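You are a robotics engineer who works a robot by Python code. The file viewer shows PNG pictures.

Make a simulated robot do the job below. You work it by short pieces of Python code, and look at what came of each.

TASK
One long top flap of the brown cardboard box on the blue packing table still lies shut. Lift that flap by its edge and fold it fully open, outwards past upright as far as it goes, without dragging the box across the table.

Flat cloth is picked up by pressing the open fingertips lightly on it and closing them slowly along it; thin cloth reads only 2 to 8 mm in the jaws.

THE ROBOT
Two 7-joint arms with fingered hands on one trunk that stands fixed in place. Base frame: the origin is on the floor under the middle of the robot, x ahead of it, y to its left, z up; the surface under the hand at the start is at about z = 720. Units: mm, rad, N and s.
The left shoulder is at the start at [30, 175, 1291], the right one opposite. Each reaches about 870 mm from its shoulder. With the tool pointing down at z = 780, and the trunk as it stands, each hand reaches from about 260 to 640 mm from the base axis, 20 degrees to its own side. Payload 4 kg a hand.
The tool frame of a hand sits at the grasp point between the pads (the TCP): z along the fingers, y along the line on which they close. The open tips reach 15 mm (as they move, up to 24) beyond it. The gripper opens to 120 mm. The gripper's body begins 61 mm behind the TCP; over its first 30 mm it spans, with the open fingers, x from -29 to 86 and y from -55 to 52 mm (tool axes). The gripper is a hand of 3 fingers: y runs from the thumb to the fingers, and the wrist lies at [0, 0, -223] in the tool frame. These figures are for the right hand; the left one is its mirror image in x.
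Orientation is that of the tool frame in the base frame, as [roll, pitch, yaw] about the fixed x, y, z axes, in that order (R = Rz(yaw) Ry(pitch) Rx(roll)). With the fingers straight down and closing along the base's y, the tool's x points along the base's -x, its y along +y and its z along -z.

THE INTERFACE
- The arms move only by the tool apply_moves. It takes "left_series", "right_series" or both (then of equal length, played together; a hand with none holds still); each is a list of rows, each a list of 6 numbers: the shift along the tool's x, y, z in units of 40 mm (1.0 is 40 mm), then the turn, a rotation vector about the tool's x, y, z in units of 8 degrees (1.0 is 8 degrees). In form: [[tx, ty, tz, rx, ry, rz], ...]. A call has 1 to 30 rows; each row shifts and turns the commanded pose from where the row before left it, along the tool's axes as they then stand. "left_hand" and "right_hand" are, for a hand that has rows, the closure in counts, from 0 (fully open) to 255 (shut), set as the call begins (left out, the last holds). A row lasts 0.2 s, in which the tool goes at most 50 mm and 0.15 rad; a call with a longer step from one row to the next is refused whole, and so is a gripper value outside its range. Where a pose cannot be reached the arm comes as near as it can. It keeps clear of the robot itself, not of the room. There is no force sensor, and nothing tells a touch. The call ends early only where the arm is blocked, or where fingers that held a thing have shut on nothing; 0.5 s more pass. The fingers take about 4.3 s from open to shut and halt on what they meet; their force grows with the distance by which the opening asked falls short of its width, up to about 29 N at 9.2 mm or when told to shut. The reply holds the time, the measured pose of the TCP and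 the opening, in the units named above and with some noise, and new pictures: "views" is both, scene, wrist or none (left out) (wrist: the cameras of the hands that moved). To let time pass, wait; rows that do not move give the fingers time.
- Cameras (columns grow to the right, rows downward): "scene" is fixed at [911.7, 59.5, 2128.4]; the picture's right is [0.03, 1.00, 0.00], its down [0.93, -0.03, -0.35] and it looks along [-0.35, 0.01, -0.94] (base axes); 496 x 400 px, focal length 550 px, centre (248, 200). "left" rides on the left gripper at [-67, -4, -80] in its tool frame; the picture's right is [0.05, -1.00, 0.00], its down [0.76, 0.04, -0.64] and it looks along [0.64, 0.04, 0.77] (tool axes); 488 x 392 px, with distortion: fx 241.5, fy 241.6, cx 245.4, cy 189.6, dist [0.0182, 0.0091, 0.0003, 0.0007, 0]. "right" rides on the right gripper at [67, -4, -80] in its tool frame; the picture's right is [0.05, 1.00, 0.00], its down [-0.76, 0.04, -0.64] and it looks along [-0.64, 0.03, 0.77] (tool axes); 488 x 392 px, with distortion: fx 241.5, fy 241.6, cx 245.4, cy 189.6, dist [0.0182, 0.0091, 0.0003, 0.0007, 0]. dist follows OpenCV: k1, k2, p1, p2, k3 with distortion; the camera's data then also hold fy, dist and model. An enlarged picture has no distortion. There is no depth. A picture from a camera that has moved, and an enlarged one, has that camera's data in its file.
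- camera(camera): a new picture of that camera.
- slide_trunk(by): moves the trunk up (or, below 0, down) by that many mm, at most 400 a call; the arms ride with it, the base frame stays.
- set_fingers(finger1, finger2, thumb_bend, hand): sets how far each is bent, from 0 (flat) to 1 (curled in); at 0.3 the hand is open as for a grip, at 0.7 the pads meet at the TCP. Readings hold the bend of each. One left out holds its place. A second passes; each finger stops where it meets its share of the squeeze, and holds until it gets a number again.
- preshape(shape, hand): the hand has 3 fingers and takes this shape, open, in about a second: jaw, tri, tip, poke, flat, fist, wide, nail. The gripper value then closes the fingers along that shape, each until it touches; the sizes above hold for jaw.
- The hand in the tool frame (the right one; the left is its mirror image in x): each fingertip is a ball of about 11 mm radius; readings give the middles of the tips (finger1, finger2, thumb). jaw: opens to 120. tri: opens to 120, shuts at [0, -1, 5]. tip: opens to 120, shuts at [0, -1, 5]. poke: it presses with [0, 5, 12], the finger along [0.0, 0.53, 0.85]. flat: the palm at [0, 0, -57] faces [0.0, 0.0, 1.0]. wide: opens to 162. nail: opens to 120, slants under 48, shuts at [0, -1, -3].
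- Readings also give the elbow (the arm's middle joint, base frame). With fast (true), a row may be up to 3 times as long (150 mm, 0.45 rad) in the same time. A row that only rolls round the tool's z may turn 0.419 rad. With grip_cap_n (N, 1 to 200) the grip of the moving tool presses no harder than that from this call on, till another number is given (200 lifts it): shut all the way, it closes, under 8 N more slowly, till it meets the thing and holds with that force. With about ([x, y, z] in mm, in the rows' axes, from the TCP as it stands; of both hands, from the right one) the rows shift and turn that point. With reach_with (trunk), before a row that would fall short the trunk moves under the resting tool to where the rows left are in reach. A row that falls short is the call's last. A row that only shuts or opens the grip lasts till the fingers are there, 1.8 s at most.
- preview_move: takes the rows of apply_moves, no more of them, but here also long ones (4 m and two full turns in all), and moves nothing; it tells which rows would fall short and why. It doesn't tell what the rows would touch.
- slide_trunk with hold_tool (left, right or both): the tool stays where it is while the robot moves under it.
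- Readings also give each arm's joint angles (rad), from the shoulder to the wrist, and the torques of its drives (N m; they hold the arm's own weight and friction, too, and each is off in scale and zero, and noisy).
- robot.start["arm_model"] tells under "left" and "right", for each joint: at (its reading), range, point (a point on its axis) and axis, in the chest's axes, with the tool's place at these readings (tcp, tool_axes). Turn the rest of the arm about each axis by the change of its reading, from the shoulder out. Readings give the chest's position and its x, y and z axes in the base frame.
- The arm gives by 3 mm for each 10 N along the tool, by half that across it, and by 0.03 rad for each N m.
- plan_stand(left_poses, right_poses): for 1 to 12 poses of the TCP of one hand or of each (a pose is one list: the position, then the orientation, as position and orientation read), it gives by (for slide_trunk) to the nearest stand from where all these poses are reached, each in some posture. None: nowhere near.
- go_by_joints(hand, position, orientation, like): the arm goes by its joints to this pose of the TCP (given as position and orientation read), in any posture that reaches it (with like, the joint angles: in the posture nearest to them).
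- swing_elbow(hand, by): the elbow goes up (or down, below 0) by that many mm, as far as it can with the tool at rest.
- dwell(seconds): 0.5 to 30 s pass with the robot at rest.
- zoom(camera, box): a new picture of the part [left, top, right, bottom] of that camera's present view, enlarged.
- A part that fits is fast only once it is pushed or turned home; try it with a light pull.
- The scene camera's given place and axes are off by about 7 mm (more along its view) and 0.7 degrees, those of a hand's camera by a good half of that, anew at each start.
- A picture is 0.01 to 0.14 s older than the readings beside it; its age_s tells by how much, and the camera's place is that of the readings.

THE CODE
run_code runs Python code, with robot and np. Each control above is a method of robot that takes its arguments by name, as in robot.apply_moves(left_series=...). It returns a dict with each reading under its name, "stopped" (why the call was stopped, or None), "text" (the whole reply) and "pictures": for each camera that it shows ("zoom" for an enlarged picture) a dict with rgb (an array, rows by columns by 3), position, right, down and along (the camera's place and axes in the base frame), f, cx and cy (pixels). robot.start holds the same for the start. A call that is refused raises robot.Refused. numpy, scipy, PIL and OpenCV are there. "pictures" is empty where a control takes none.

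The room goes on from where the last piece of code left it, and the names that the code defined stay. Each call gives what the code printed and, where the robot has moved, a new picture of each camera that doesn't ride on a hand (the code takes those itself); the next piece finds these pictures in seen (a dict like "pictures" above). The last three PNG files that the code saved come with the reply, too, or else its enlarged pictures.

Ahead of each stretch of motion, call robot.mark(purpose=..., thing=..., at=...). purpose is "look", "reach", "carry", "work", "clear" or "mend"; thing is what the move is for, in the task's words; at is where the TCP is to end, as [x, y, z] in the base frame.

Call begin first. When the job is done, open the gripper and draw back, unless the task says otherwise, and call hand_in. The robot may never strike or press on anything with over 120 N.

Request:
begin()

```text
The code runs in /workdir/runs/start0.
time: 0.0
left_position: [544.7, 295.3, 1266.9]
left_orientation: [-3.141, -0.001, -3.141]
left_finger_gap: 119.7
left_shape: jaw
left_bend: [0.3, 0.3, 0.3]
left_fingertips: [[-15.2, 71.1, 4.8], [14.0, 70.9, 4.9], [0.6, -71.7, 3.3]]
left_joint angles: [-0.002, 0.569, -0.145, 1.23, -0.279, 1.314, 1.518]
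left_joint torques: [-5.5, -15.06, 1.31, -5.9, -0.12, -0.01, 0.04]
left_elbow: [240.8, 267.3, 1535.8]
right_position: [537.0, -153.5, 1251.8]
right_orientation: [3.14, 0.001, 3.141]
right_finger_gap: 120.3
right_shape: jaw
right_bend: [0.3, 0.3, 0.3]
right_fingertips: [[15.6, 69.6, 5.0], [-15.0, 70.4, 5.0], [0.1, -72.3, 2.7]]
right_joint angles: [-0.195, 0.599, -0.054, 1.384, -0.335, 1.234, -1.295]
right_joint torques: [-4.7, -16.73, 2.74, -7.83, -0.35, -0.22, 0.1]
right_elbow: [242.3, -222.7, 1543.6]
trunk travel left (down, up): [-353.0, 187.0]
chest position: [0.6, -0.1, 1291.1]
chest axes: [[1.0, -0.0004, -0.0004], [0.0004, 1.0, 0.0], [0.0004, 0.0, 1.0]]
at 0 s; pictures: scene
```

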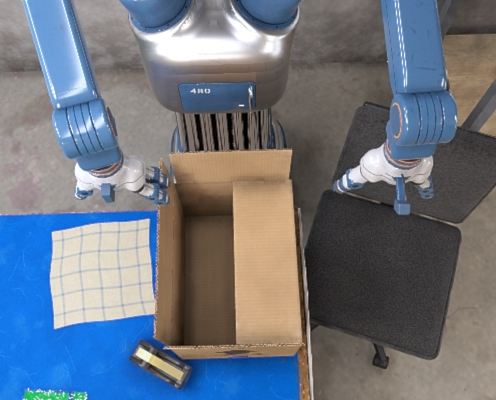

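```python
from PIL import Image
import json
print({k:(v if k not in('pictures','text') else None) for k,v in robot.start.items()})
s=robot.start['pictures']['scene']
print({k:v for k,v in s.items() if k!='rgb'})
z=robot.zoom(camera='scene',box=[120,130,340,390])
print(z['text'])
Z0=z['pictures']['zoom']
print({k:v for k,v in Z0.items() if k!='rgb'},Z0['rgb'].shape)
Image.fromarray(Z0['rgb']).save('z0.png')
L0=robot.camera(camera='left')['pictures']['left'];R0=robot.camera(camera='right')['pictures']['right']
for n,p in(('l0',L0),('r0',R0)):
    Image.fromarray(p['rgb']).resize((976,784),Image.LANCZOS).save(n+'.png')
    print({k:v for k,v in p.items() if k!='rgb'})
```

```text
{'stopped': None, 'text': None, 'time': 0.0, 'left_position': [544.7, 295.3, 1266.9], 'left_orientation': [-3.141, -0.001, -3.141], 'left_finger_gap': 119.7, 'left_shape': 'jaw', 'left_bend': [0.3, 0.3, 0.3], 'left_fingertips': [[-15.2, 71.1, 4.8], [14.0, 70.9, 4.9], [0.6, -71.7, 3.3]], 'left_joint angles': [-0.002, 0.569, -0.145, 1.23, -0.279, 1.314, 1.518], 'left_joint torques': [-5.5, -15.06, 1.31, -5.9, -0.12, -0.01, 0.04], 'left_elbow': [240.8, 267.3, 1535.8], 'right_position': [537.0, -153.5, 1251.8], 'right_orientation': [3.14, 0.001, 3.141], 'right_finger_gap': 120.3, 'right_shape': 'jaw', 'right_bend': [0.3, 0.3, 0.3], 'right_fingertips': [[15.6, 69.6, 5.0], [-15.0, 70.4, 5.0], [0.1, -72.3, 2.7]], 'right_joint angles': [-0.195, 0.599, -0.054, 1.384, -0.335, 1.234, -1.295], 'right_joint torques': [-4.7, -16.73, 2.74, -7.83, -0.35, -0.22, 0.1], 'right_elbow': [242.3, -222.7, 1543.6], 'trunk travel left (down, up)': [-353.0, 187.0], 'chest position': [0.6, -0.1, 1291.1], 'chest axes': [[1.0, -0.0004, -0.0004], [0.0004, 1.0, 0.0], [0.0004, 0.0, 1.0]], 'pictures': None, 'arm_model': {'left': {'at':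 [-0.00122, 0.5688, -0.14451, 1.22958, -0.27925, 1.31476, 1.51791], 'range': [[-2.25147, 2.25147], [-1.46608, 2.05949], [-2.56563, 2.56563], [0.03491, 2.56563], [-2.86234, 2.86234], [-2.00713, 2.00713], [-3.00197, 3.00197]], 'point': [[29.5, 120.1, -150.1], [29.4, 175.0, 0.2], [83.2, 203.8, 79.3], [238.6, 269.2, 244.0], [341.8, 284.5, 252.6], [543.6, 295.1, 199.8], [543.7, 295.1, 129.8]], 'axis': [[-0.0004, 0.3429, 0.9394], [0.0013, 0.9394, -0.3429], [-0.5383, -0.2883, -0.7919], [-0.12, 0.9563, -0.2666], [-0.9662, -0.0507, 0.2528], [-0.0524, 0.9986, 0.0001], [-0.0005, -0.0001, 1.0]], 'slides': [False, False, False, False, False, False, False], 'tcp': [543.8, 295.2, -22.8], 'tool_axes': [[-1.0, 0.0004, -0.0005], [0.0004, 1.0, 0.0001], [0.0005, 0.0001, -1.0]]}, 'right': {'at': [-0.19635, 0.59812, -0.05358, 1.38317, -0.33528, 1.23395, -1.29573], 'range': [[-2.25147, 2.25147], [-1.46608, 2.05949], [-2.56563, 2.56563], [0.03491, 2.56563], [-2.86234, 2.86234], [-2.00713, 2.00713], [-3.00197, 3.00197]], 'point': [[29.5, -120.2, -150.1], [29.4, -175.0, 0.2], [84.5, -193.0, 81.5], [242.6, -224.4, 253.5], [346.0, -207.6, 253.1], [535.8, -154.1, 184.2], [535.8, -154.1, 114.2]], 'axis': [[0.0004, 0.3429, -0.9394], [-0.1952, 0.9213, 0.3363], [0.5519, -0.1802, 0.8142], [-0.1515, 0.9384, 0.3104], [0.9086, 0.2559, -0.3302], [-0.2712, 0.9625, -0.0002], [0.0004, 0.0, -1.0]], 'slides': [False, False, False, False, False, False, False], 'tcp': [535.9, -154.2, -38.4], 'tool_axes': [[-1.0, 0.0004, -0.0004], [0.0004, 1.0, 0.0], [0.0004, 0.0, -1.0]]}}}
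{'position': array([ 911.7,   59.5, 2128.4]), 'right': array([0.0331, 0.9995, 0.    ]), 'down': array([ 0.9348, -0.031 , -0.3538]), 'along': array([-0.3536,  0.0117, -0.9353]), 'f': 549.5, 'cx': 248.0, 'cy': 200.0, 'age_s': 0.127}
1.54 times; it has an f, cx and cy of its own
{'position': array([ 911.7,   59.5, 2128.4]), 'right': array([0.0331, 0.9995, 0.    ]), 'down': array([ 0.9348, -0.031 , -0.3538]), 'along': array([-0.3536,  0.0117, -0.9353]), 'f': 845.4, 'cx': 275.7, 'cy': 107.7, 'age_s': 0.127} (400, 496, 3)
{'position': array([ 612.6,  290.5, 1346.6]), 'right': array([-0.0541, -0.9985, -0.0013]), 'down': array([-0.7644,  0.0407,  0.6435]), 'along': array([-0.6425,  0.0358, -0.7654]), 'f': 241.5, 'cx': 245.4, 'cy': 189.6, 'fy': 241.6, 'dist': array([0.0182, 0.0091, 0.0003, 0.0007, 0.    ]), 'model': 'radial', 'age_s': 0.134}
{'position': array([ 470.2, -158.2, 1330.4]), 'right': array([-5.360e-02,  9.986e-01,  6.000e-04]), 'down': array([0.7648, 0.0406, 0.643 ]), 'along': array([ 0.6421,  0.0349, -0.7659]), 'f': 241.5, 'cx': 245.4, 'cy': 189.6, 'fy': 241.6, 'dist': array([0.0182, 0.0091, 0.0003, 0.0007, 0.    ]), 'model': 'radial', 'age_s': 0.122}
at 0 s; pictures: z0.png, l0.png, r0.png
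```

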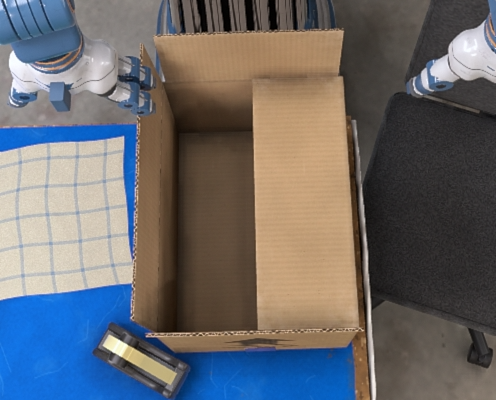

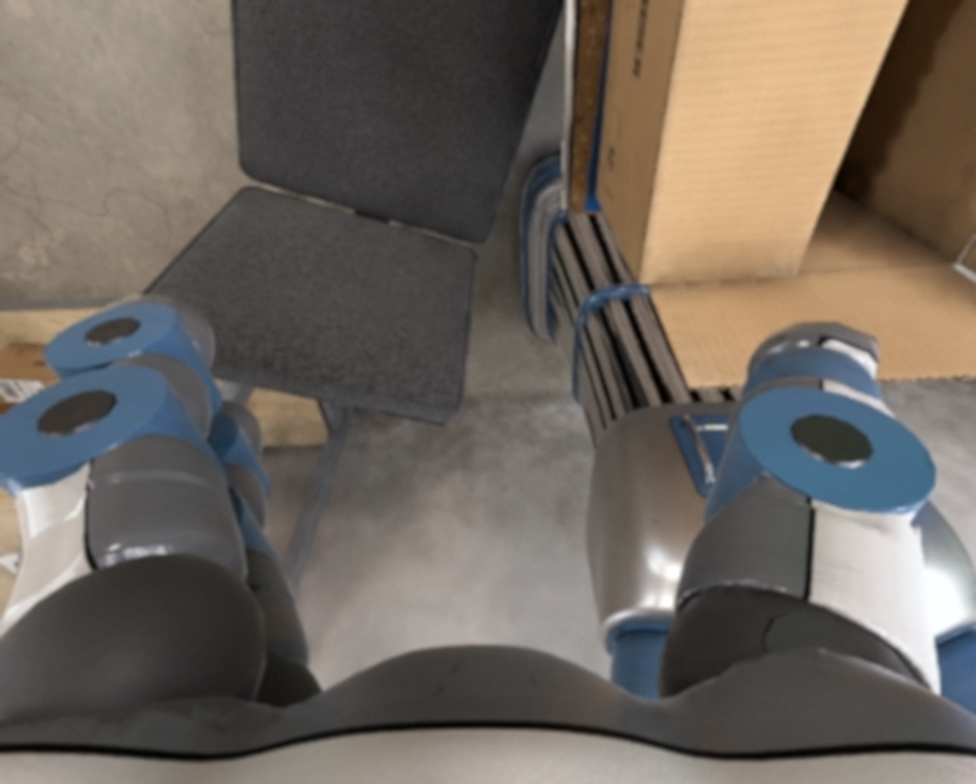

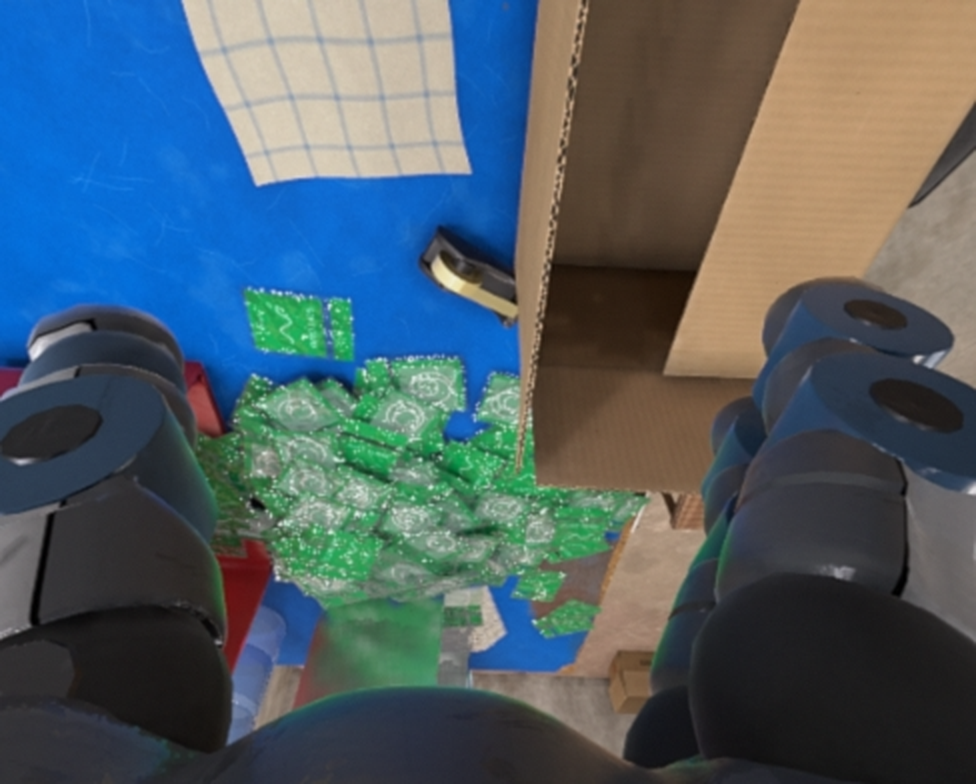

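```python
def zz(cam,box,name,sc=2):
    p=robot.zoom(camera=cam,box=box)['pictures']['zoom']
    im=Image.fromarray(p['rgb']); im=im.resize((im.width*sc,im.height*sc),Image.LANCZOS); im.save(name+'.png')
    print(name,p['rgb'].shape,p['f'],p['cx'],p['cy'])
    return p
Za=zz('scene',[150,135,320,255],'za')
Zb=zz('scene',[145,270,325,390],'zb')
Zl=zz('left',[280,0,488,220],'zl')
```

```text
za (400, 496, 3) 1603.2 285.9 214.6
zb (400, 496, 3) 1514.2 283.8 -151.1
zl (392, 488, 3) 435.4 38.4 336.8
at 0 s; pictures: za.png, zb.png, zl.png
```

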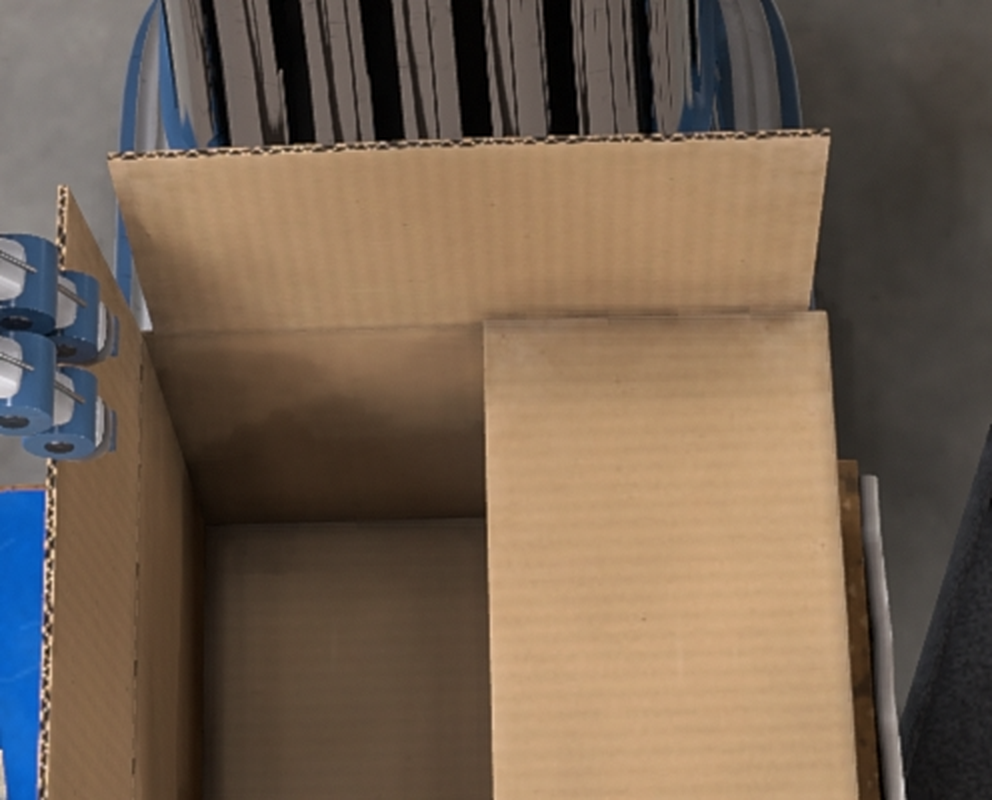

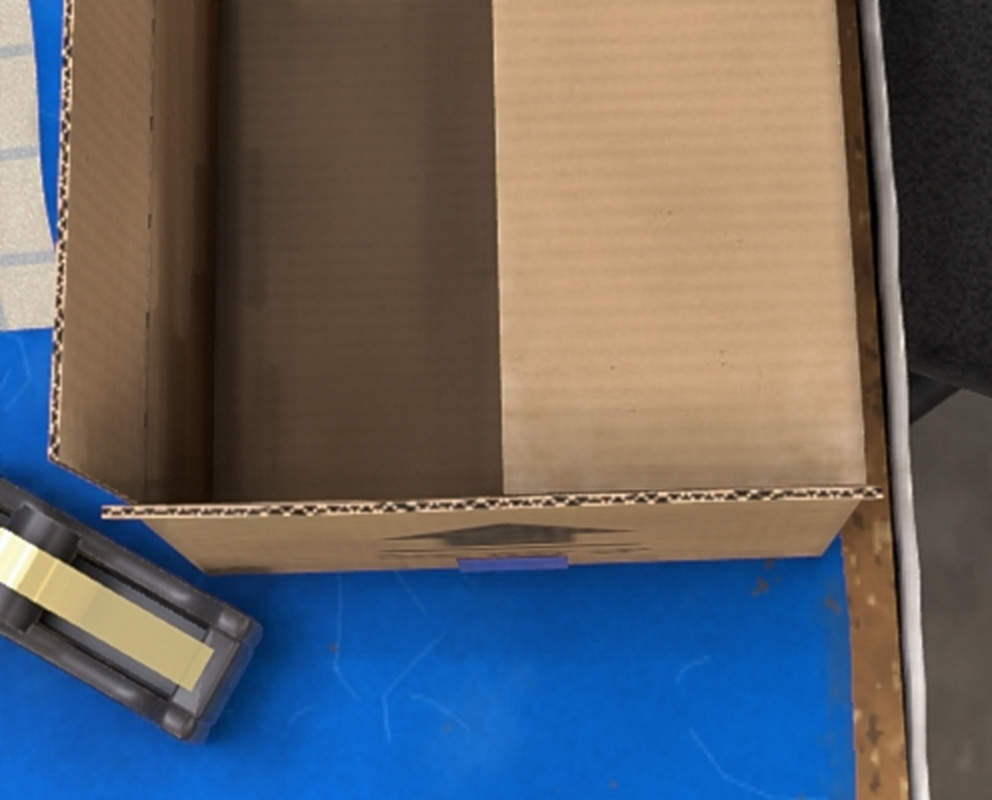

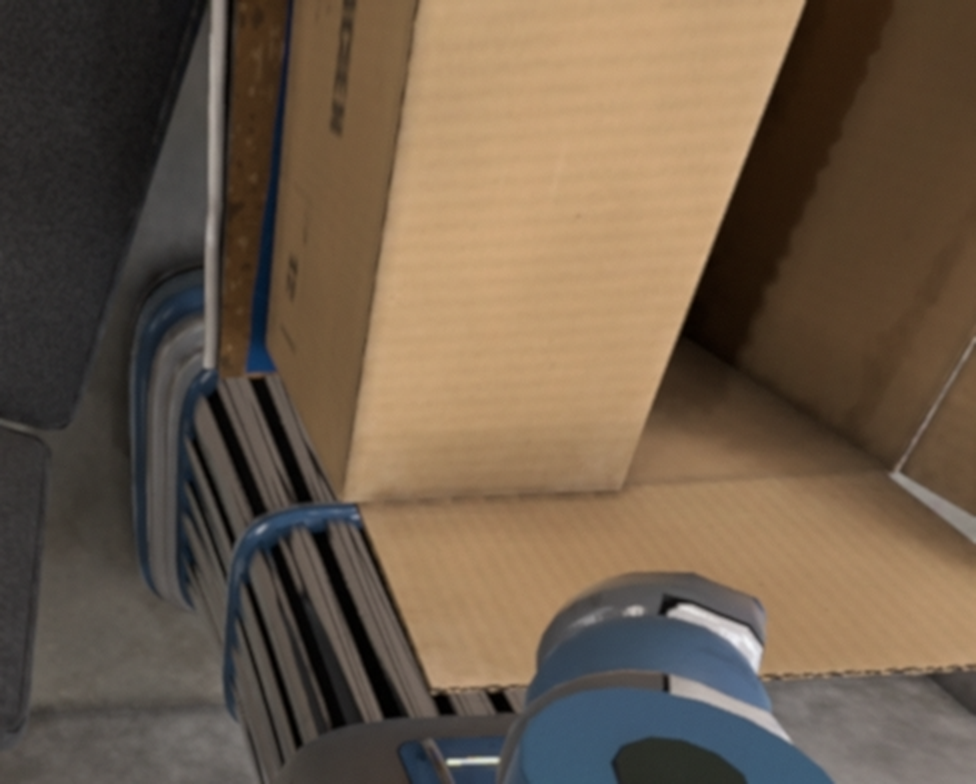

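```python
Zr=zz('right',[240,80,440,260],'zr')
def ray(p,u,v,sc=1):
    u=(u+0.5)/sc-0.5; v=(v+0.5)/sc-0.5
    x=(u-p['cx'])/p['f']; y=(v-p['cy'])/p.get('fy',p['f'])
    if 'dist' in p:
        import cv2
        K=np.array([[p['f'],0,p['cx']],[0,p['fy'],p['cy']],[0,0,1.]])
        x,y=cv2.undistortPoints(np.array([[[u,v]]],float),K,np.array(p['dist']))[0,0]
    d=x*np.array(p['right'])+y*np.array(p['down'])+np.array(p['along'])
    return np.array(p['position'],float),d/np.linalg.norm(d)
def tri(*rs):
    A=np.zeros((3,3));b=np.zeros(3)
    for o,d in rs:
        M=np.eye(3)-np.outer(d,d);A+=M;b+=M@o
    P=np.linalg.solve(A,b)
    return P.round(1),[round(float(np.linalg.norm(np.cross(P-o,d))),1) for o,d in rs]
def atz(r,z):
    o,d=r; return (o+d*(z-o[2])/d[2]).round(1)
print('near free corner',tri(ray(Za,484,321,2),ray(Zl,622,490,2)))
print('near hinge corner',tri(ray(Za,827,311,2),ray(Zl,343,501,2)))
print('near short flap top left',tri(ray(Za,830,131,2),ray(Zl,433,692,2)))
print('near right rim',tri(ray(Za,146,333,2),ray(Zl,893,473,2)))
print('near right inner bottom',tri(ray(Za,205,525,2),ray(Zl,686,337,2)))
print('bottom far',atz(ray(Zb,207,575,2),720),atz(ray(Zb,822,555,2),720))
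print('bottom near left',atz(ray(Zl,268,345,2),720))
```

```text
zr (392, 488, 3) 527.2 40.9 238.2
near free corner (array([414.4,  43.8, 973.2]), [13.3, 13.3])
near hinge corner (array([423.3, 177.6, 989.9]), [12.0, 12.0])
near short flap top left (array([ 409.5,  171.5, 1110.9]), [8.8, 8.8])
near right rim (array([409.2, -91. , 959.7]), [13.4, 13.4])
near right inner bottom (array([417.7, -88.8, 773.4]), [20.7, 20.7])
bottom far [793.7 -98.5 720. ] [794.2 177.5 720. ]
bottom near left [385.6 167.4 720. ]
at 0 s; pictures: zr.png
```

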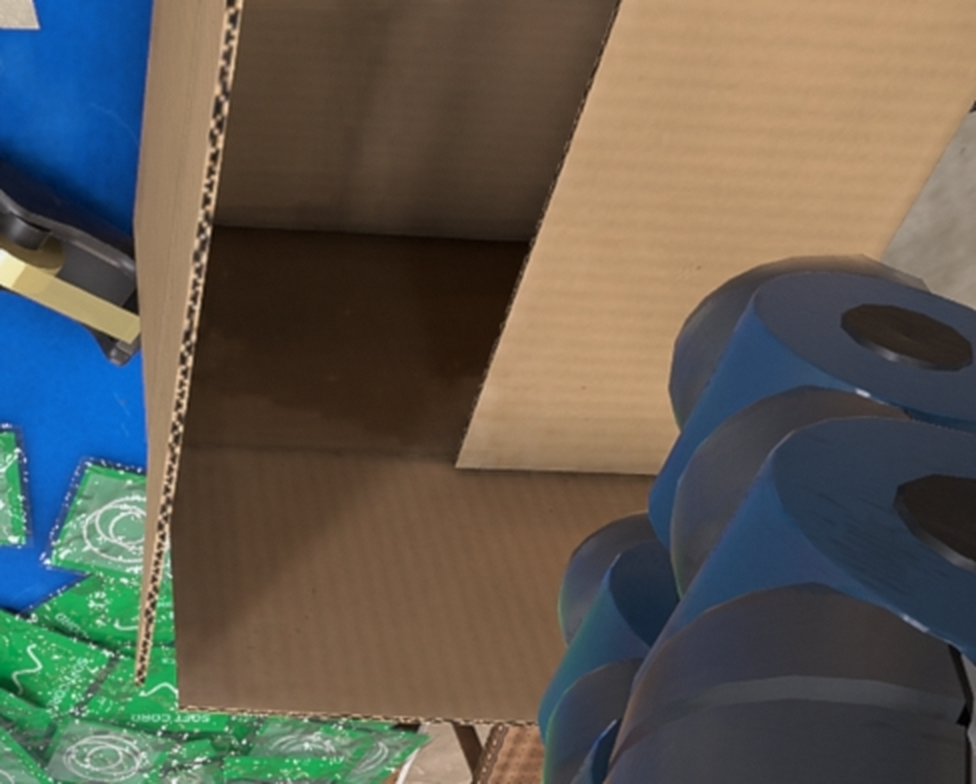

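```python
Zc=zz('scene',[60,130,180,226],'zc')
Zd=zz('scene',[325,130,445,226],'zd')
print('far free corner',tri(ray(Zb,504,492,2),ray(Zr,456,467,2)))
print('far short top right',tri(ray(Zb,103,513,2),ray(Zr,179,709,2)))
print('far long top right',tri(ray(Zb,53,460,2),ray(Zr,139,684,2)))
def proj(p,P,sc=1):
    d=np.array(P,float)-p['position']; z=d@p['along']
    u=p['cx']+p['f']*(d@p['right'])/z; v=p['cy']+p.get('fy',p['f'])*(d@p['down'])/z
    return np.array([(u+.5)*sc-.5,(v+.5)*sc-.5])
from scipy.spatial.transform import Rotation as Rot
st=robot.start
for h,Z in(('right',Zc),('left',Zd)):
    R=Rot.from_euler('xyz',st[h+'_orientation']).as_matrix()
    for t in st[h+'_fingertips']+[[67 if h=='right' else -67,-4,-80]]:
        P=np.array(st[h+'_position'])+R@t
        print(h,P.round(),proj(Z,P,2).round())
```

```text
zc (400, 496, 3) 2271.2 777.1 290.9
zd (400, 496, 3) 2271.2 -318.3 290.9
far free corner (array([784.7,  39.6, 936.6]), [0.5, 0.5])
far short top right (array([ 802.7,  -98.3, 1071.5]), [3.9, 3.9])
far long top right (array([ 784.8, -115.6, 1074.2]), [4.2, 4.2])
right [ 521.  -84. 1247.] [816. 353.]
right [ 552.  -83. 1247.] [816. 487.]
right [ 537. -226. 1249.] [134. 437.]
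right [ 470. -158. 1332.] [384. -46.]
left [ 560.  366. 1262.] [793. 428.]
left [ 531.  366. 1262.] [771. 299.]
left [ 544.  224. 1264.] [ 97. 376.]
left [ 612.  291. 1347.] [564. 523.]
at 0 s; pictures: zc.png, zd.png
```

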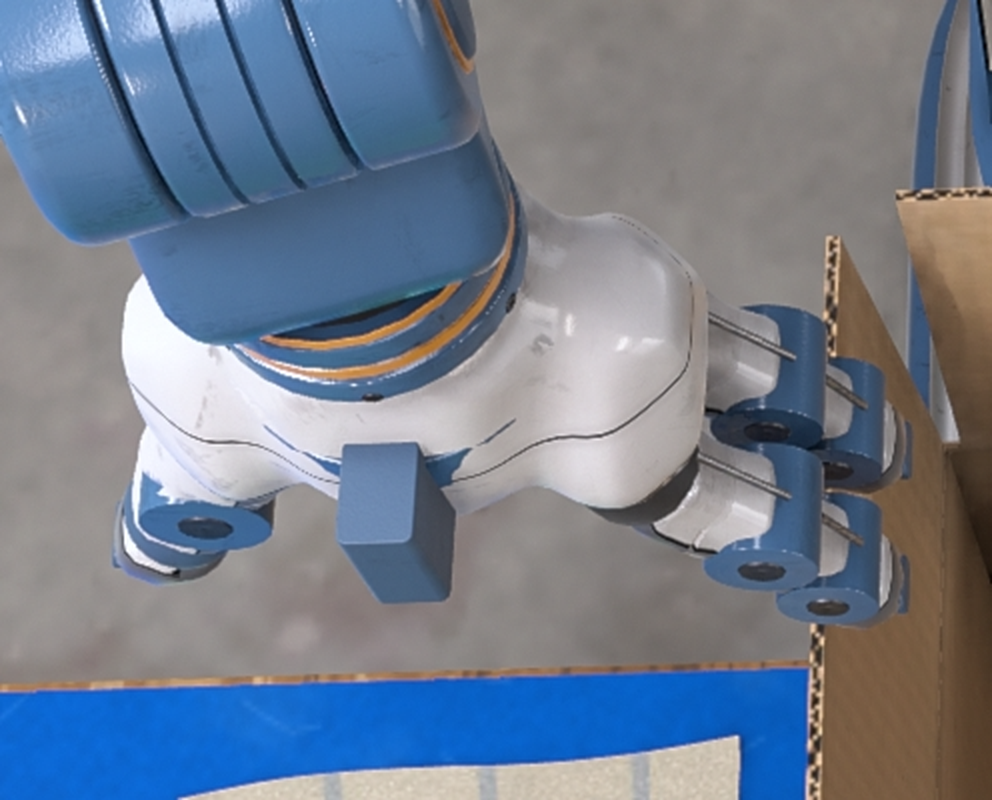

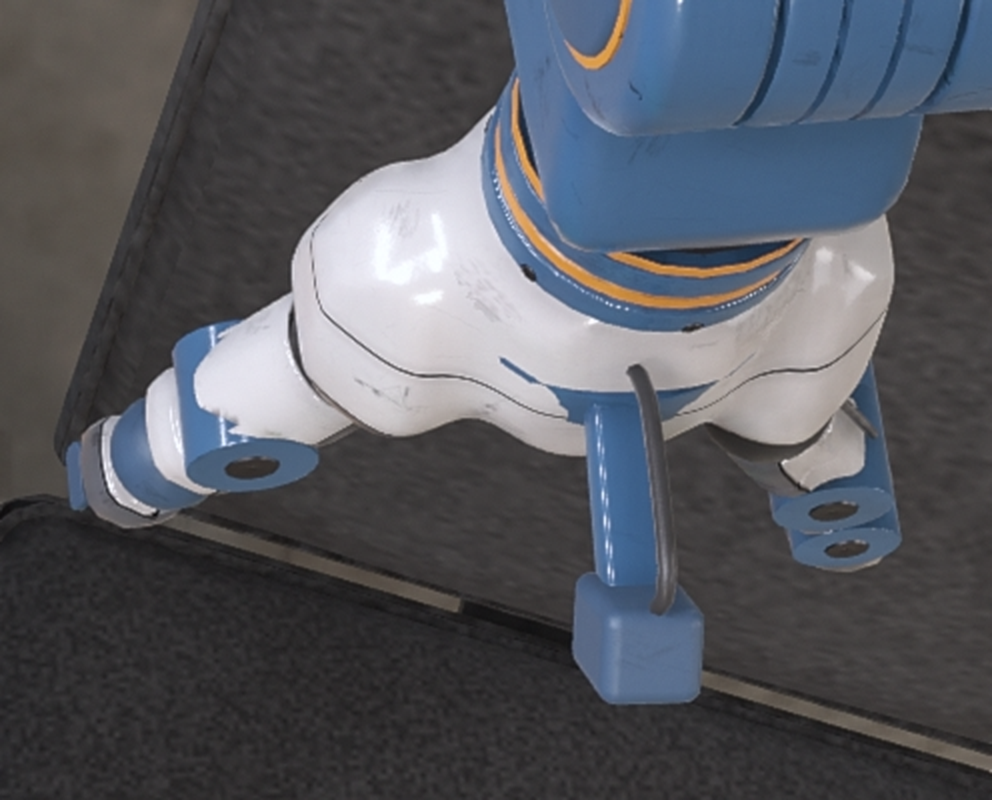

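```python
from scipy.optimize import least_squares
def adj(p,c):
    q=dict(p); M=np.array([p['right'],p['down'],p['along']]).T
    M2=M@Rot.from_rotvec(c[3:]).as_matrix()
    q['position']=np.array(p['position'])+M@c[:3]; q['right'],q['down'],q['along']=M2.T
    return q
def tipw(r,h,i):
    return np.array(r[h+'_position'])+Rot.from_euler('xyz',r[h+'_orientation']).as_matrix()@r[h+'_fingertips'][i]
names='cx cy yaw L W zt zb F an af ar al Fs'.split()
x0=np.array([585,35,0,400,270,950,720,135,0,0,0,0,135.])
def pts(b):
    cx,cy,yaw,L,W,zt,zb,F,an,af,ar,al,Fs=b
    R=Rot.from_euler('z',yaw).as_matrix()
    w=lambda x,y,z:R@np.array([x,y,z])+[cx,cy,0]
    return dict(
     nfree=w(-L/2+3,W/2-F*np.cos(al),zt+4+F*np.sin(al)), ffree=w(L/2-3,W/2-F*np.cos(al),zt+4+F*np.sin(al)),
     nh=w(-L/2+3,W/2,zt+4), fh=w(L/2-3,W/2,zt+4),
     nsl=w(-L/2-Fs*np.sin(an),W/2-5,zt+Fs*np.cos(an)), nsr=w(-L/2-Fs*np.sin(an),-W/2+5,zt+Fs*np.cos(an)),
     fsl=w(L/2+Fs*np.sin(af),W/2-5,zt+Fs*np.cos(af)), fsr=w(L/2+Fs*np.sin(af),-W/2+5,zt+Fs*np.cos(af)),
     nrr=w(-L/2+2,-W/2+2,zt), nrb=w(-L/2+3,-W/2+3,zb+5),
     fbr=w(L/2,-W/2,zb),fbl=w(L/2,W/2,zb),nbl=w(-L/2,W/2,zb),
     nlr=w(-L/2+3,-W/2-F*np.sin(ar),zt+2+F*np.cos(ar)),flr=w(L/2-3,-W/2-F*np.sin(ar),zt+2+F*np.cos(ar)))
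obs=[('s',Za,'nfree',484,321),('l',Zl,'nfree',622,490),('s',Za,'nh',827,311),('l',Zl,'nh',343,501),
('s',Za,'nsl',830,131),('l',Zl,'nsl',433,692),('s',Za,'nsr',108,156),('s',Za,'nrr',146,333),('l',Zl,'nrr',893,473),
('s',Za,'nrb',205,525),('s',Zb,'fbr',207,575),('s',Zb,'fbl',822,555),('l',Zl,'nbl',268,345),
('r',Zr,'ffree',456,467),('s',Zb,'fsr',103,513),('r',Zr,'fsr',179,709),('s',Zb,'fsl',881,492),('s',Zb,'flr',53,460),('r',Zr,'flr',139,684),('s',Za,'nlr',62,186)]
known=[(Zc,tipw(st,'right',0),860,445),(Zc,tipw(st,'right',1),858,580),(Zc,tipw(st,'right',2),168,535),(Zd,tipw(st,'left',2),128,472)]
def res(x):
    b=x[:13];c={'s':x[13:19],'l':x[19:25],'r':x[25:31]};P=pts(b);r=[]
    for k,Z,n,u,v in obs: r+=list((proj(adj(Z,c[k]),P[n],2)-[u,v])/4)
    for Z,Pw,u,v in known: r+=list((proj(adj(Z,c['s']),Pw,2)-[u,v])/8)
    r+=list(c['s']/[7,7,12,.012,.012,.012])
    for k in 'lr': r+=list(c[k]/[4,4,5,.008,.008,.008])
    r.append((b[6]-720)/8)
    return np.array(r)
sol=least_squares(res,np.r_[x0,np.zeros(18)],x_scale='jac')
print(dict(zip(names,sol.x[:13].round(3)))); print(sol.x[13:].reshape(3,6).round(3)); print(sol.fun.round(1))
cov=np.linalg.inv(sol.jac.T@sol.jac); print(np.sqrt(np.diag(cov))[:13].round(3))
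for k,v in pts(sol.x[:13]).items(): print(k,v.round(1))
CS,CL,CR=sol.x[13:].reshape(3,6)
```

```text
{'cx': np.float64(579.231), 'cy': np.float64(30.77), 'yaw': np.float64(-0.002), 'L': np.float64(377.347), 'W': np.float64(273.962), 'zt': np.float64(950.599), 'zb': np.float64(724.387), 'F': np.float64(135.714), 'an': np.float64(0.081), 'af': np.float64(0.113), 'ar': np.float64(0.082), 'al': np.float64(0.014), 'Fs': np.float64(134.828)}
[[-2.901e+00 -4.516e+00 -2.362e+00  1.600e-02 -5.000e-03  1.000e-03]
 [-1.313e+00 -1.646e+00 -9.840e-01  3.000e-03  3.000e-03  1.000e-03]
 [ 2.790e+00 -1.561e+00  1.743e+00  2.000e-03  2.000e-03 -2.000e-03]]
[ 0.1 -0.3 -0.1 -0.1 -1.   0.2  0.5 -0.1  0.4  0.5 -0.7 -0.1 -0.2 -0.5
 -0.1  0.1  0.4  0.   0.9 -0.3  0.6  0.  -0.7  0.2 -0.2  0.1 -0.4  0.
 -0.6  0.4  0.1  0.1  0.8 -0.5 -0.1 -0.1  0.5 -0.2 -0.4  0.1 -0.7  0.4
 -0.4  0.2  1.  -0.3  0.4 -0.3 -0.4 -0.6 -0.2  1.3 -0.4  0.1 -0.3 -0.4
 -0.2  0.4  0.3  0.1  0.7 -0.4  0.3  0.3  0.3 -0.2  0.5]
[1.949e+00 1.244e+00 5.000e-03 2.332e+00 1.644e+00 4.413e+00 6.013e+00
 1.393e+00 1.300e-02 1.000e-02 8.000e-03 1.700e-02 2.341e+00]
nfree [393.6  32.5 956.5]
ffree [764.9  31.6 956.5]
nh [393.9 168.2 954.6]
fh [765.2 167.3 954.6]
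nsl [ 379.9  163.2 1085. ]
nsr [ 379.3 -100.8 1085. ]
fsl [ 783.3  162.3 1084.6]
fsr [ 782.8 -101.7 1084.6]
nrr [ 392.3 -103.8  950.6]
nrb [ 393.3 -102.8  729.4]
fbr [ 767.6 -106.6  724.4]
fbl [768.2 167.3 724.4]
nbl [390.9 168.2 724.4]
nlr [ 393.2 -116.9 1087.9]
flr [ 764.6 -117.7 1087.9]
at 0 s; pictures: none, as the robot has not moved
```

```python
BOX=sol.x[:13].copy()
robot.mark(purpose='reach',thing='edge of the shut long top flap',at=[545,45,928])
r=robot.set_fingers(finger1=0.05,finger2=0.05,thumb_bend=0.78,hand='right')
print(r['text'])
Zc2=zz('scene',[60,120,200,230],'zc')
R1=robot.camera(camera='right')['pictures']['right']
Image.fromarray(R1['rgb']).resize((976,784),Image.LANCZOS).save('r1.png')
```

```text
time: 1.3
left_position: [544.7, 295.3, 1266.9]
left_orientation: [-3.141, -0.001, -3.141]
left_finger_gap: 119.7
left_shape: jaw
left_bend: [0.3, 0.3, 0.3]
left_fingertips: [[-15.2, 71.1, 4.8], [14.0, 70.9, 4.9], [0.6, -71.7, 3.3]]
left_joint angles: [-0.002, 0.569, -0.145, 1.23, -0.279, 1.314, 1.518]
left_joint torques: [-5.38, -15.27, 1.4, -6.11, -0.2, -0.04, 0.03]
left_elbow: [240.8, 267.3, 1535.8]
right_position: [537.0, -153.5, 1251.8]
right_orientation: [3.14, 0.001, 3.141]
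right_finger_gap: 76.4
right_shape: fingers
right_bend: [0.16, 0.16, 0.78]
right_fingertips: [[14.2, 83.0, -3.8], [-14.1, 82.8, -3.9], [0.1, -6.8, -0.2]]
right_joint angles: [-0.195, 0.599, -0.054, 1.384, -0.335, 1.234, -1.295]
right_joint torques: [-4.49, -16.35, 2.84, -7.76, -0.2, -0.19, 0.15]
right_elbow: [242.3, -222.7, 1543.6]
trunk travel left (down, up): [-353.0, 187.0]
chest position: [0.6, -0.1, 1291.1]
chest axes: [[1.0, -0.0004, -0.0005], [0.0004, 1.0, 0.0], [0.0005, 0.0, 1.0]]
zc (400, 496, 3) 1946.8 666.1 288.6
at 1 s; pictures: scene, zc.png, r1.png
```

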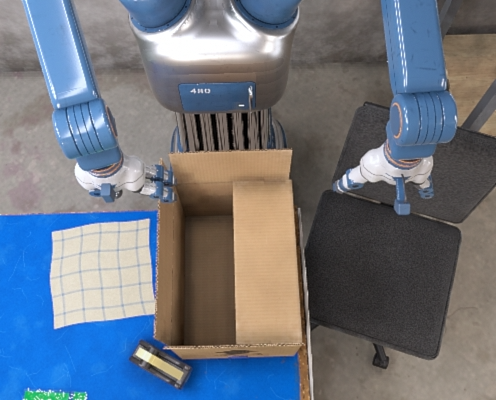

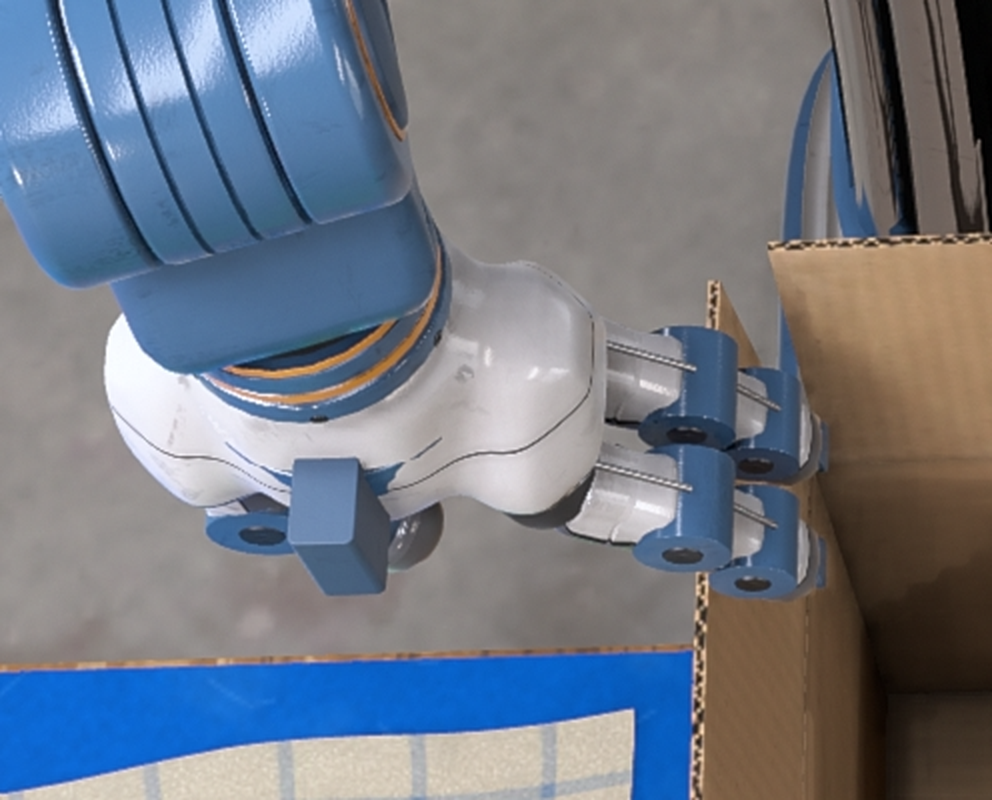

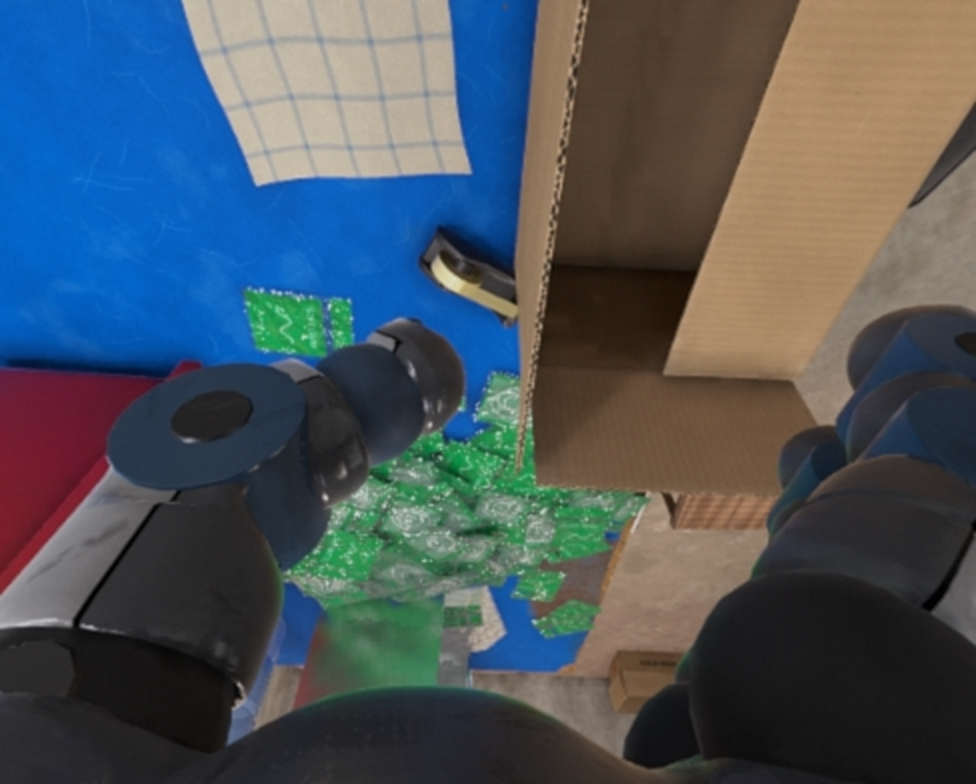

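```python
from scipy.spatial.transform import Slerp
def Rth(th):
    t=np.radians(th); return np.array([[-1,0,0],[0,np.cos(t),np.sin(t)],[0,np.sin(t),-np.cos(t)]]).T
TIP=np.array([0.1,-6.8,-0.2])
def pose_tip(p,th): R=Rth(th); return (np.array(p,float)-R@TIP,R)
cmd=(np.array(r['right_position']),Rot.from_euler('xyz',r['right_orientation']).as_matrix())
def rows_for(poses,c):
    out=[]
    for p,R in poses:
        out.append(list(c[1].T@(p-c[0])/40)+list(np.degrees(Rot.from_matrix(c[1].T@R).as_rotvec())/8)); c=(p,R)
    return [[float(v) for v in o] for o in out]
def go(poses,**k):
    global cmd
    r=robot.apply_moves(right_series=rows_for(poses,cmd),**k); cmd=poses[-1]
    print('stopped',r['stopped'],'t',r['time'],'cmd',cmd[0].round(1),'meas',r['right_position'],r['right_orientation'])
    print('bend',r['right_bend'],r['right_fingertips'],'tips',[tipw(r,'right',i).round(1) for i in range(3)])
    print('q',r['right_joint angles'],'tau',r['right_joint torques'],'elbow',r['right_elbow'],'chest',r['chest position'])
    return r
p0=cmd[0]+cmd[1]@TIP; p3=np.array([545,14,985.]); p1=p0+[0,90,-25]; p2=p3+[0,0,150]
ss=np.linspace(0,1,15)[1:]; ss=0.5*ss+0.5*(3*ss**2-2*ss**3)
P1=[pose_tip((1-s)**3*p0+3*(1-s)**2*s*p1+3*(1-s)*s*s*p2+s**3*p3,22*s) for s in ss]
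for p,R in P1: print(p.round(),(R.T@(np.array([p[0],-114,1088])-p)).round())
H=np.array([168.,953.])
def tip_at(phi,rad=122,off=13.5,x=545):
    a=np.radians(phi); e=np.array([-np.cos(a),np.sin(a)]); n=np.array([np.sin(a),np.cos(a)])
    q=H+rad*e-off*n; return np.array([x,q[0],q[1]])
arc=[pose_tip(tip_at(a),22) for a in range(0,151,15)]
print(robot.preview_move(right_series=rows_for(P1+arc,cmd))['text'])
```

```text
[ 537. -142. 1248.] [  0.  25. 161.]
[ 537. -127. 1243.] [  0.   7. 155.]
[ 538. -109. 1234.] [  0. -14. 146.]
[ 538.  -90. 1223.] [  0. -36. 132.]
[ 539.  -70. 1207.] [  0. -58. 113.]
[ 540.  -51. 1189.] [  0. -78.  90.]
[ 541.  -33. 1166.] [  0. -95.  62.]
[ 542.  -17. 1141.] [   0. -107.   30.]
[ 543.   -3. 1114.] [   0. -114.   -3.]
[ 544.    7. 1085.] [   0. -115.  -37.]
[ 545.   14. 1057.] [   0. -112.  -70.]
[ 545.   18. 1030.] [   0. -105.  -99.]
[ 545.   20. 1006.] [   0.  -96. -124.]
[545.  20. 987.] [   0.  -87. -144.]
right hand would fall short: row 25 (row 25: the arm would meet the other arm; short by 35.0 mm and 0.0 rad; the last pose is in reach with the trunk moved by 50.0 mm; with reach_with the robot looks for a place from which the rows are in reach)
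right fingertips at the last pose, as now bent (base frame): [[529.0, 348.0, 1063.0], [559.0, 348.0, 1063.0], [544.0, 266.0, 1025.0]]
at 1 s; pictures: scene
```

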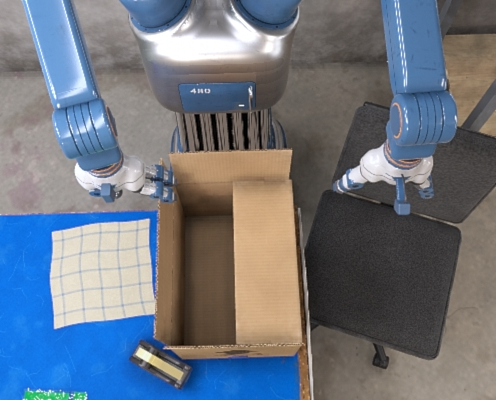

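```python
robot.mark(purpose='reach',thing='edge of the shut long top flap',at=[float(v) for v in P1[-1][0]])
r=go(P1,views='wrist')
def sv(p,n): Image.fromarray(p['rgb']).resize((p['rgb'].shape[1]*2,p['rgb'].shape[0]*2),Image.LANCZOS).save(n+'.png')
R2=r['pictures']['right']; sv(R2,'r2'); r2=r
Zs2=zz('scene',[120,130,340,390],'zs')
L2=robot.camera(camera='left')['pictures']['left']; sv(L2,'l2')
```

```text
stopped None t 4.7 cmd [545.1  20.4 987.4] meas [543.5, 19.8, 985.9] [2.761, 0.001, 3.141]
bend [0.16, 0.16, 0.78] [[14.2, 83.0, -3.8], [-14.1, 82.8, -3.9], [0.6, -5.0, -2.1]] tips [array([ 529.3,   95.5, 1020.2]), array([ 557.6,   95.2, 1020.3]), array([542.9,  14.4, 986. ])]
q [-0.047, 1.147, 0.141, 1.414, -0.178, 0.586, -1.318] tau [-5.84, -19.95, 3.73, -5.46, -0.04, -0.39, 0.22] elbow [347.6, -192.3, 1395.9] chest [0.4, 0.0, 1291.1]
zs (400, 496, 3) 845.4 275.7 107.7
at 5 s; pictures: scene, r2.png, zs.png, l2.png
```

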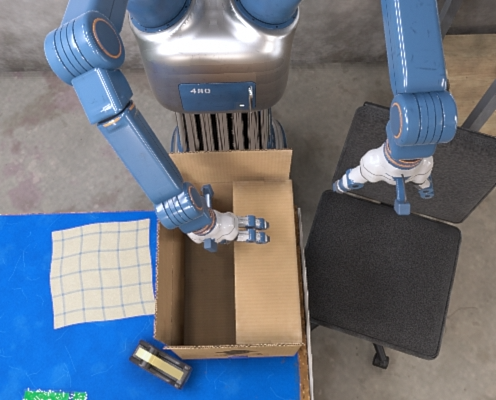

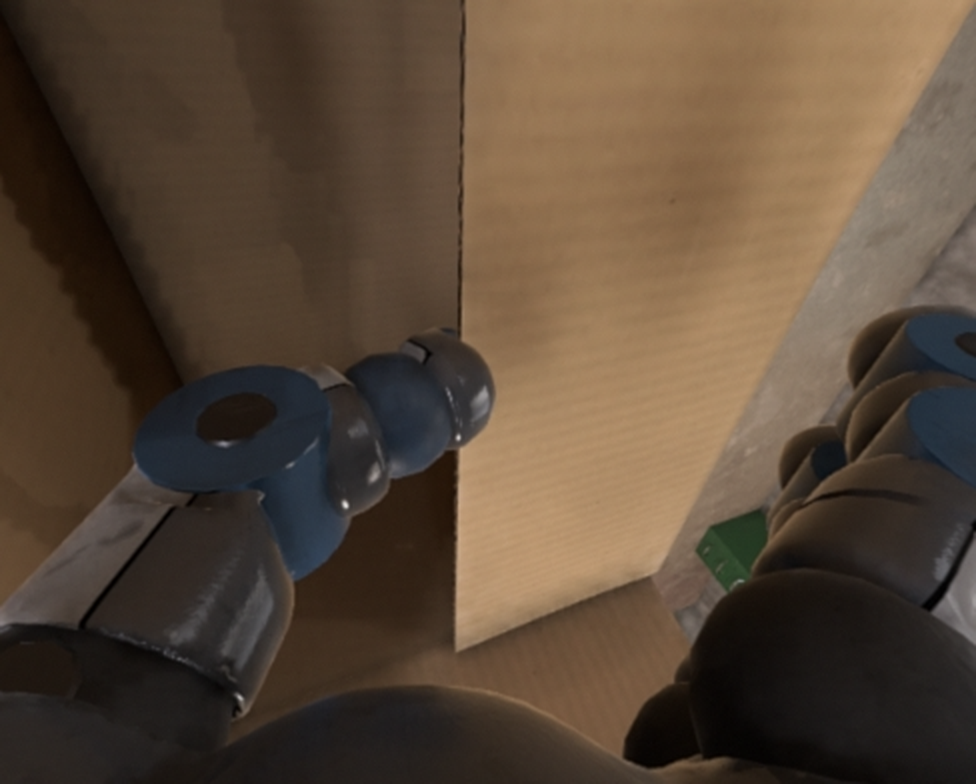

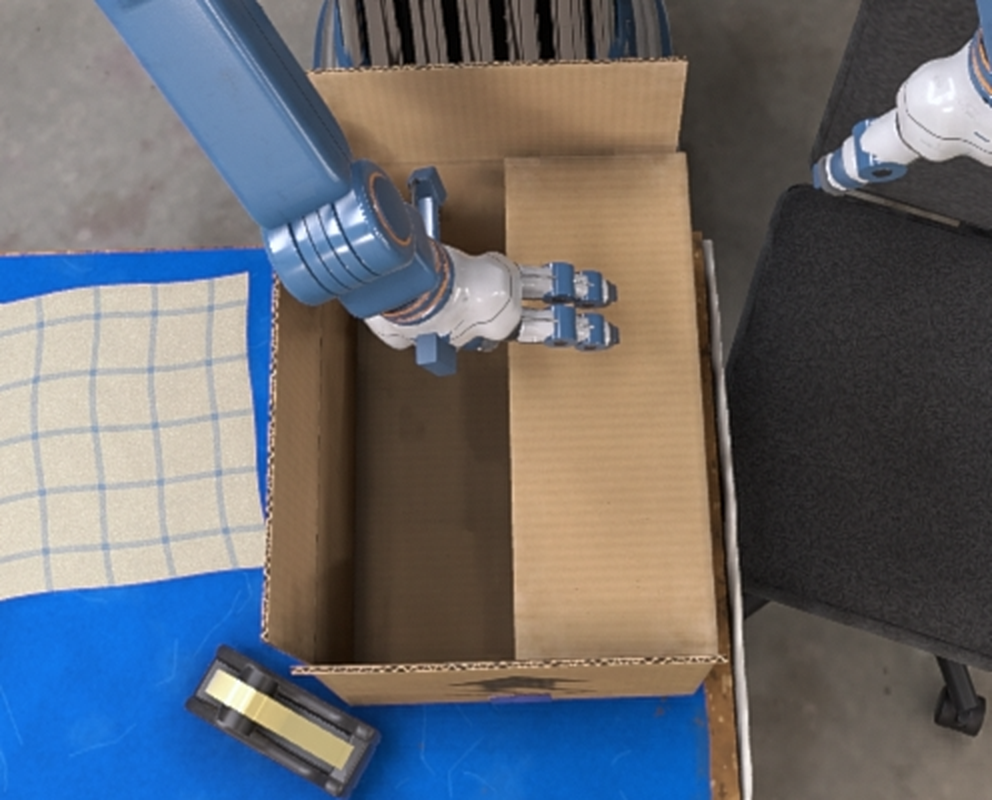

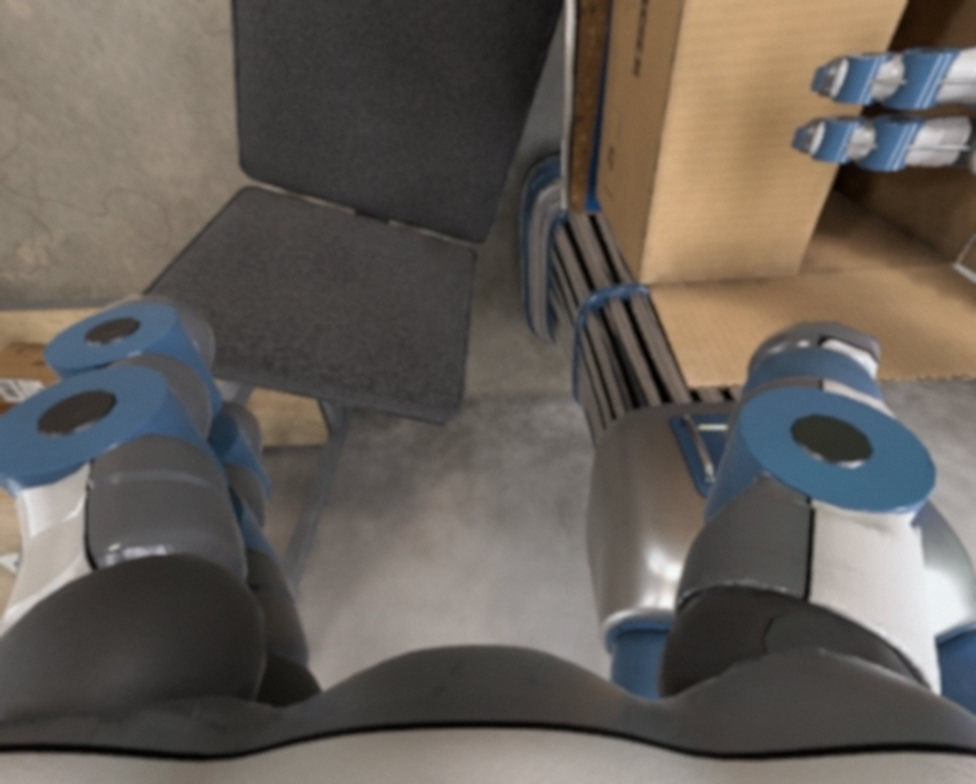

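```python
Ra=adj(R2,CR)
for uv in[(465,5),(462,300),(457,651)]: print('edge',[atz(ray(Ra,*uv,2),z) for z in(950,956,962)])
for uv in[(966,8),(850,215),(657,574)]: print('hinge',[atz(ray(Ra,*uv,2),z) for z in(950,956,962)])
print(tri(ray(Ra,457,651,2),ray(adj(Zr,CR),456,467,2)))
print(tri(ray(Ra,657,574,2),ray(adj(R1,CR),796,380,2)))
# speck on the flap
print(tri(ray(Ra,672,201,2),ray(adj(Za,CS),644,619,2),ray(adj(Zl,CL),577,215,2)))
Zs3=zz('scene',[130,150,280,270],'zs3')
```

```text
edge [array([483. ,  28.6, 950. ]), array([482.7,  26.5, 956. ]), array([482.4,  24.3, 962. ])]
edge [array([546.4,  29.3, 950. ]), array([542.6,  27.1, 956. ]), array([538.7,  25. , 962. ])]
edge [array([784.6,  31.3, 950. ]), array([767.6,  29. , 956. ]), array([750.6,  26.7, 962. ])]
hinge [array([480.8, 171.4, 950. ]), array([480.7, 161.4, 956. ]), array([480.5, 151.4, 962. ])]
hinge [array([536.6, 173. , 950. ]), array([533.3, 162.9, 956. ]), array([530. , 152.7, 962. ])]
hinge [array([788.7, 176.8, 950. ]), array([771.5, 166.4, 956. ]), array([754.3, 156.1, 962. ])]
(array([762.5,  29.6, 958.5]), [1.5, 1.5])
(array([760.8, 160.9, 960. ]), [0.8, 0.8])
(array([521.1,  90.8, 953. ]), [2.6, 0.9, 1.8])
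zs3 (400, 496, 3) 1817.0 390.2 166.9
at 5 s; pictures: zs3.png
```

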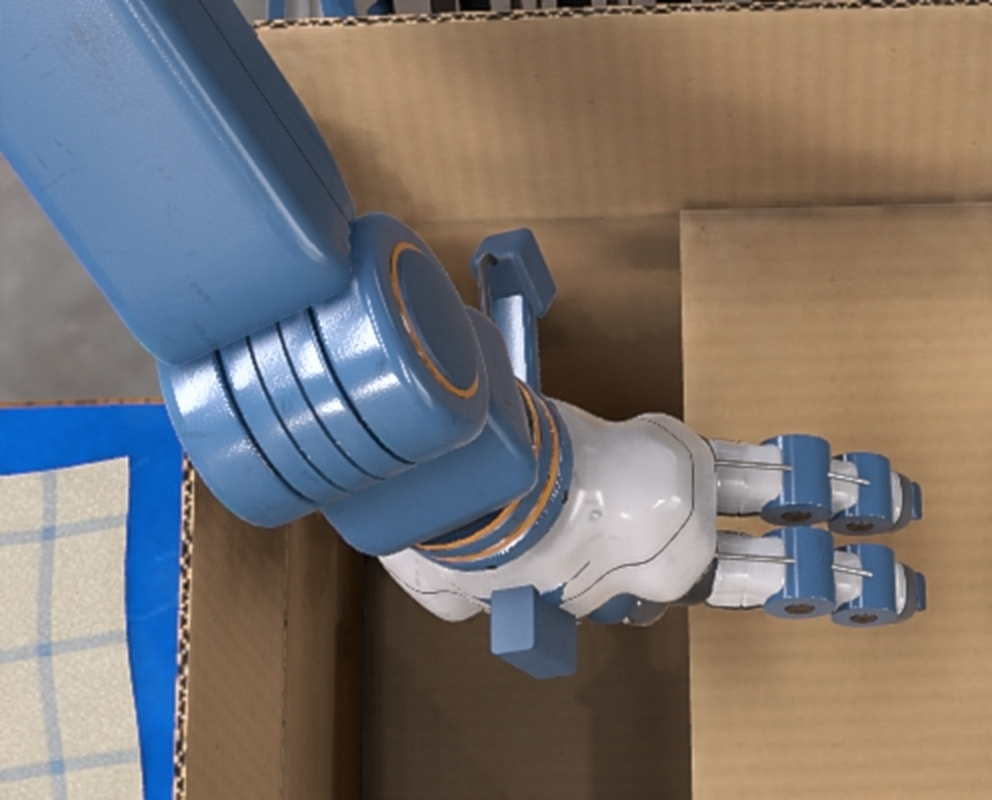

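```python
TIP=np.array([0.6,-5.0,-2.1]); H=np.array([165.,953.])
P2=[pose_tip([545,y,z],th) for y,z,th in[(12,975,22),(11,963,22.5),(11.5,952,23.5),(17,941,25.5),(28,936,28),(39,936,29.5),(47,936.5,30)]]
print(robot.preview_move(right_series=rows_for(P2+[pose_tip(tip_at(a,118,13),30+a/12) for a in range(10,181,10)],cmd))['text'])
robot.mark(purpose='reach',thing='edge of the shut long top flap',at=[float(v) for v in P2[-1][0]])
r=go(P2,views='wrist'); R3=r['pictures']['right']; sv(R3,'r3')
Zs3=zz('scene',[120,130,340,390],'zs')
```

```text
every row is in reach
right fingertips at the last pose, as now bent (base frame): [[530.0, 343.0, 1029.0], [560.0, 343.0, 1029.0], [545.0, 282.0, 966.0]]
stopped None t 6.6 cmd [545.6  52.4 937.2] meas [545.1, 49.8, 937.5] [2.621, 0.001, -3.138]
bend [0.16, 0.16, 0.76] [[14.2, 83.0, -3.8], [-14.1, 82.8, -3.9], [-0.5, -3.6, -0.9]] tips [array([530.6, 119.9, 982.1]), array([558.9, 119.7, 982.1]), array([545.6,  46.2, 936.5])]
q [0.058, 1.314, 0.258, 1.312, -0.159, 0.529, -1.426] tau [-6.53, -20.13, 5.29, -5.15, 0.09, -0.3, 0.15] elbow [360.7, -201.1, 1336.9] chest [0.6, -0.3, 1291.1]
zs (400, 496, 3) 845.4 275.7 107.7
at 7 s; pictures: scene, r3.png, zs.png
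```

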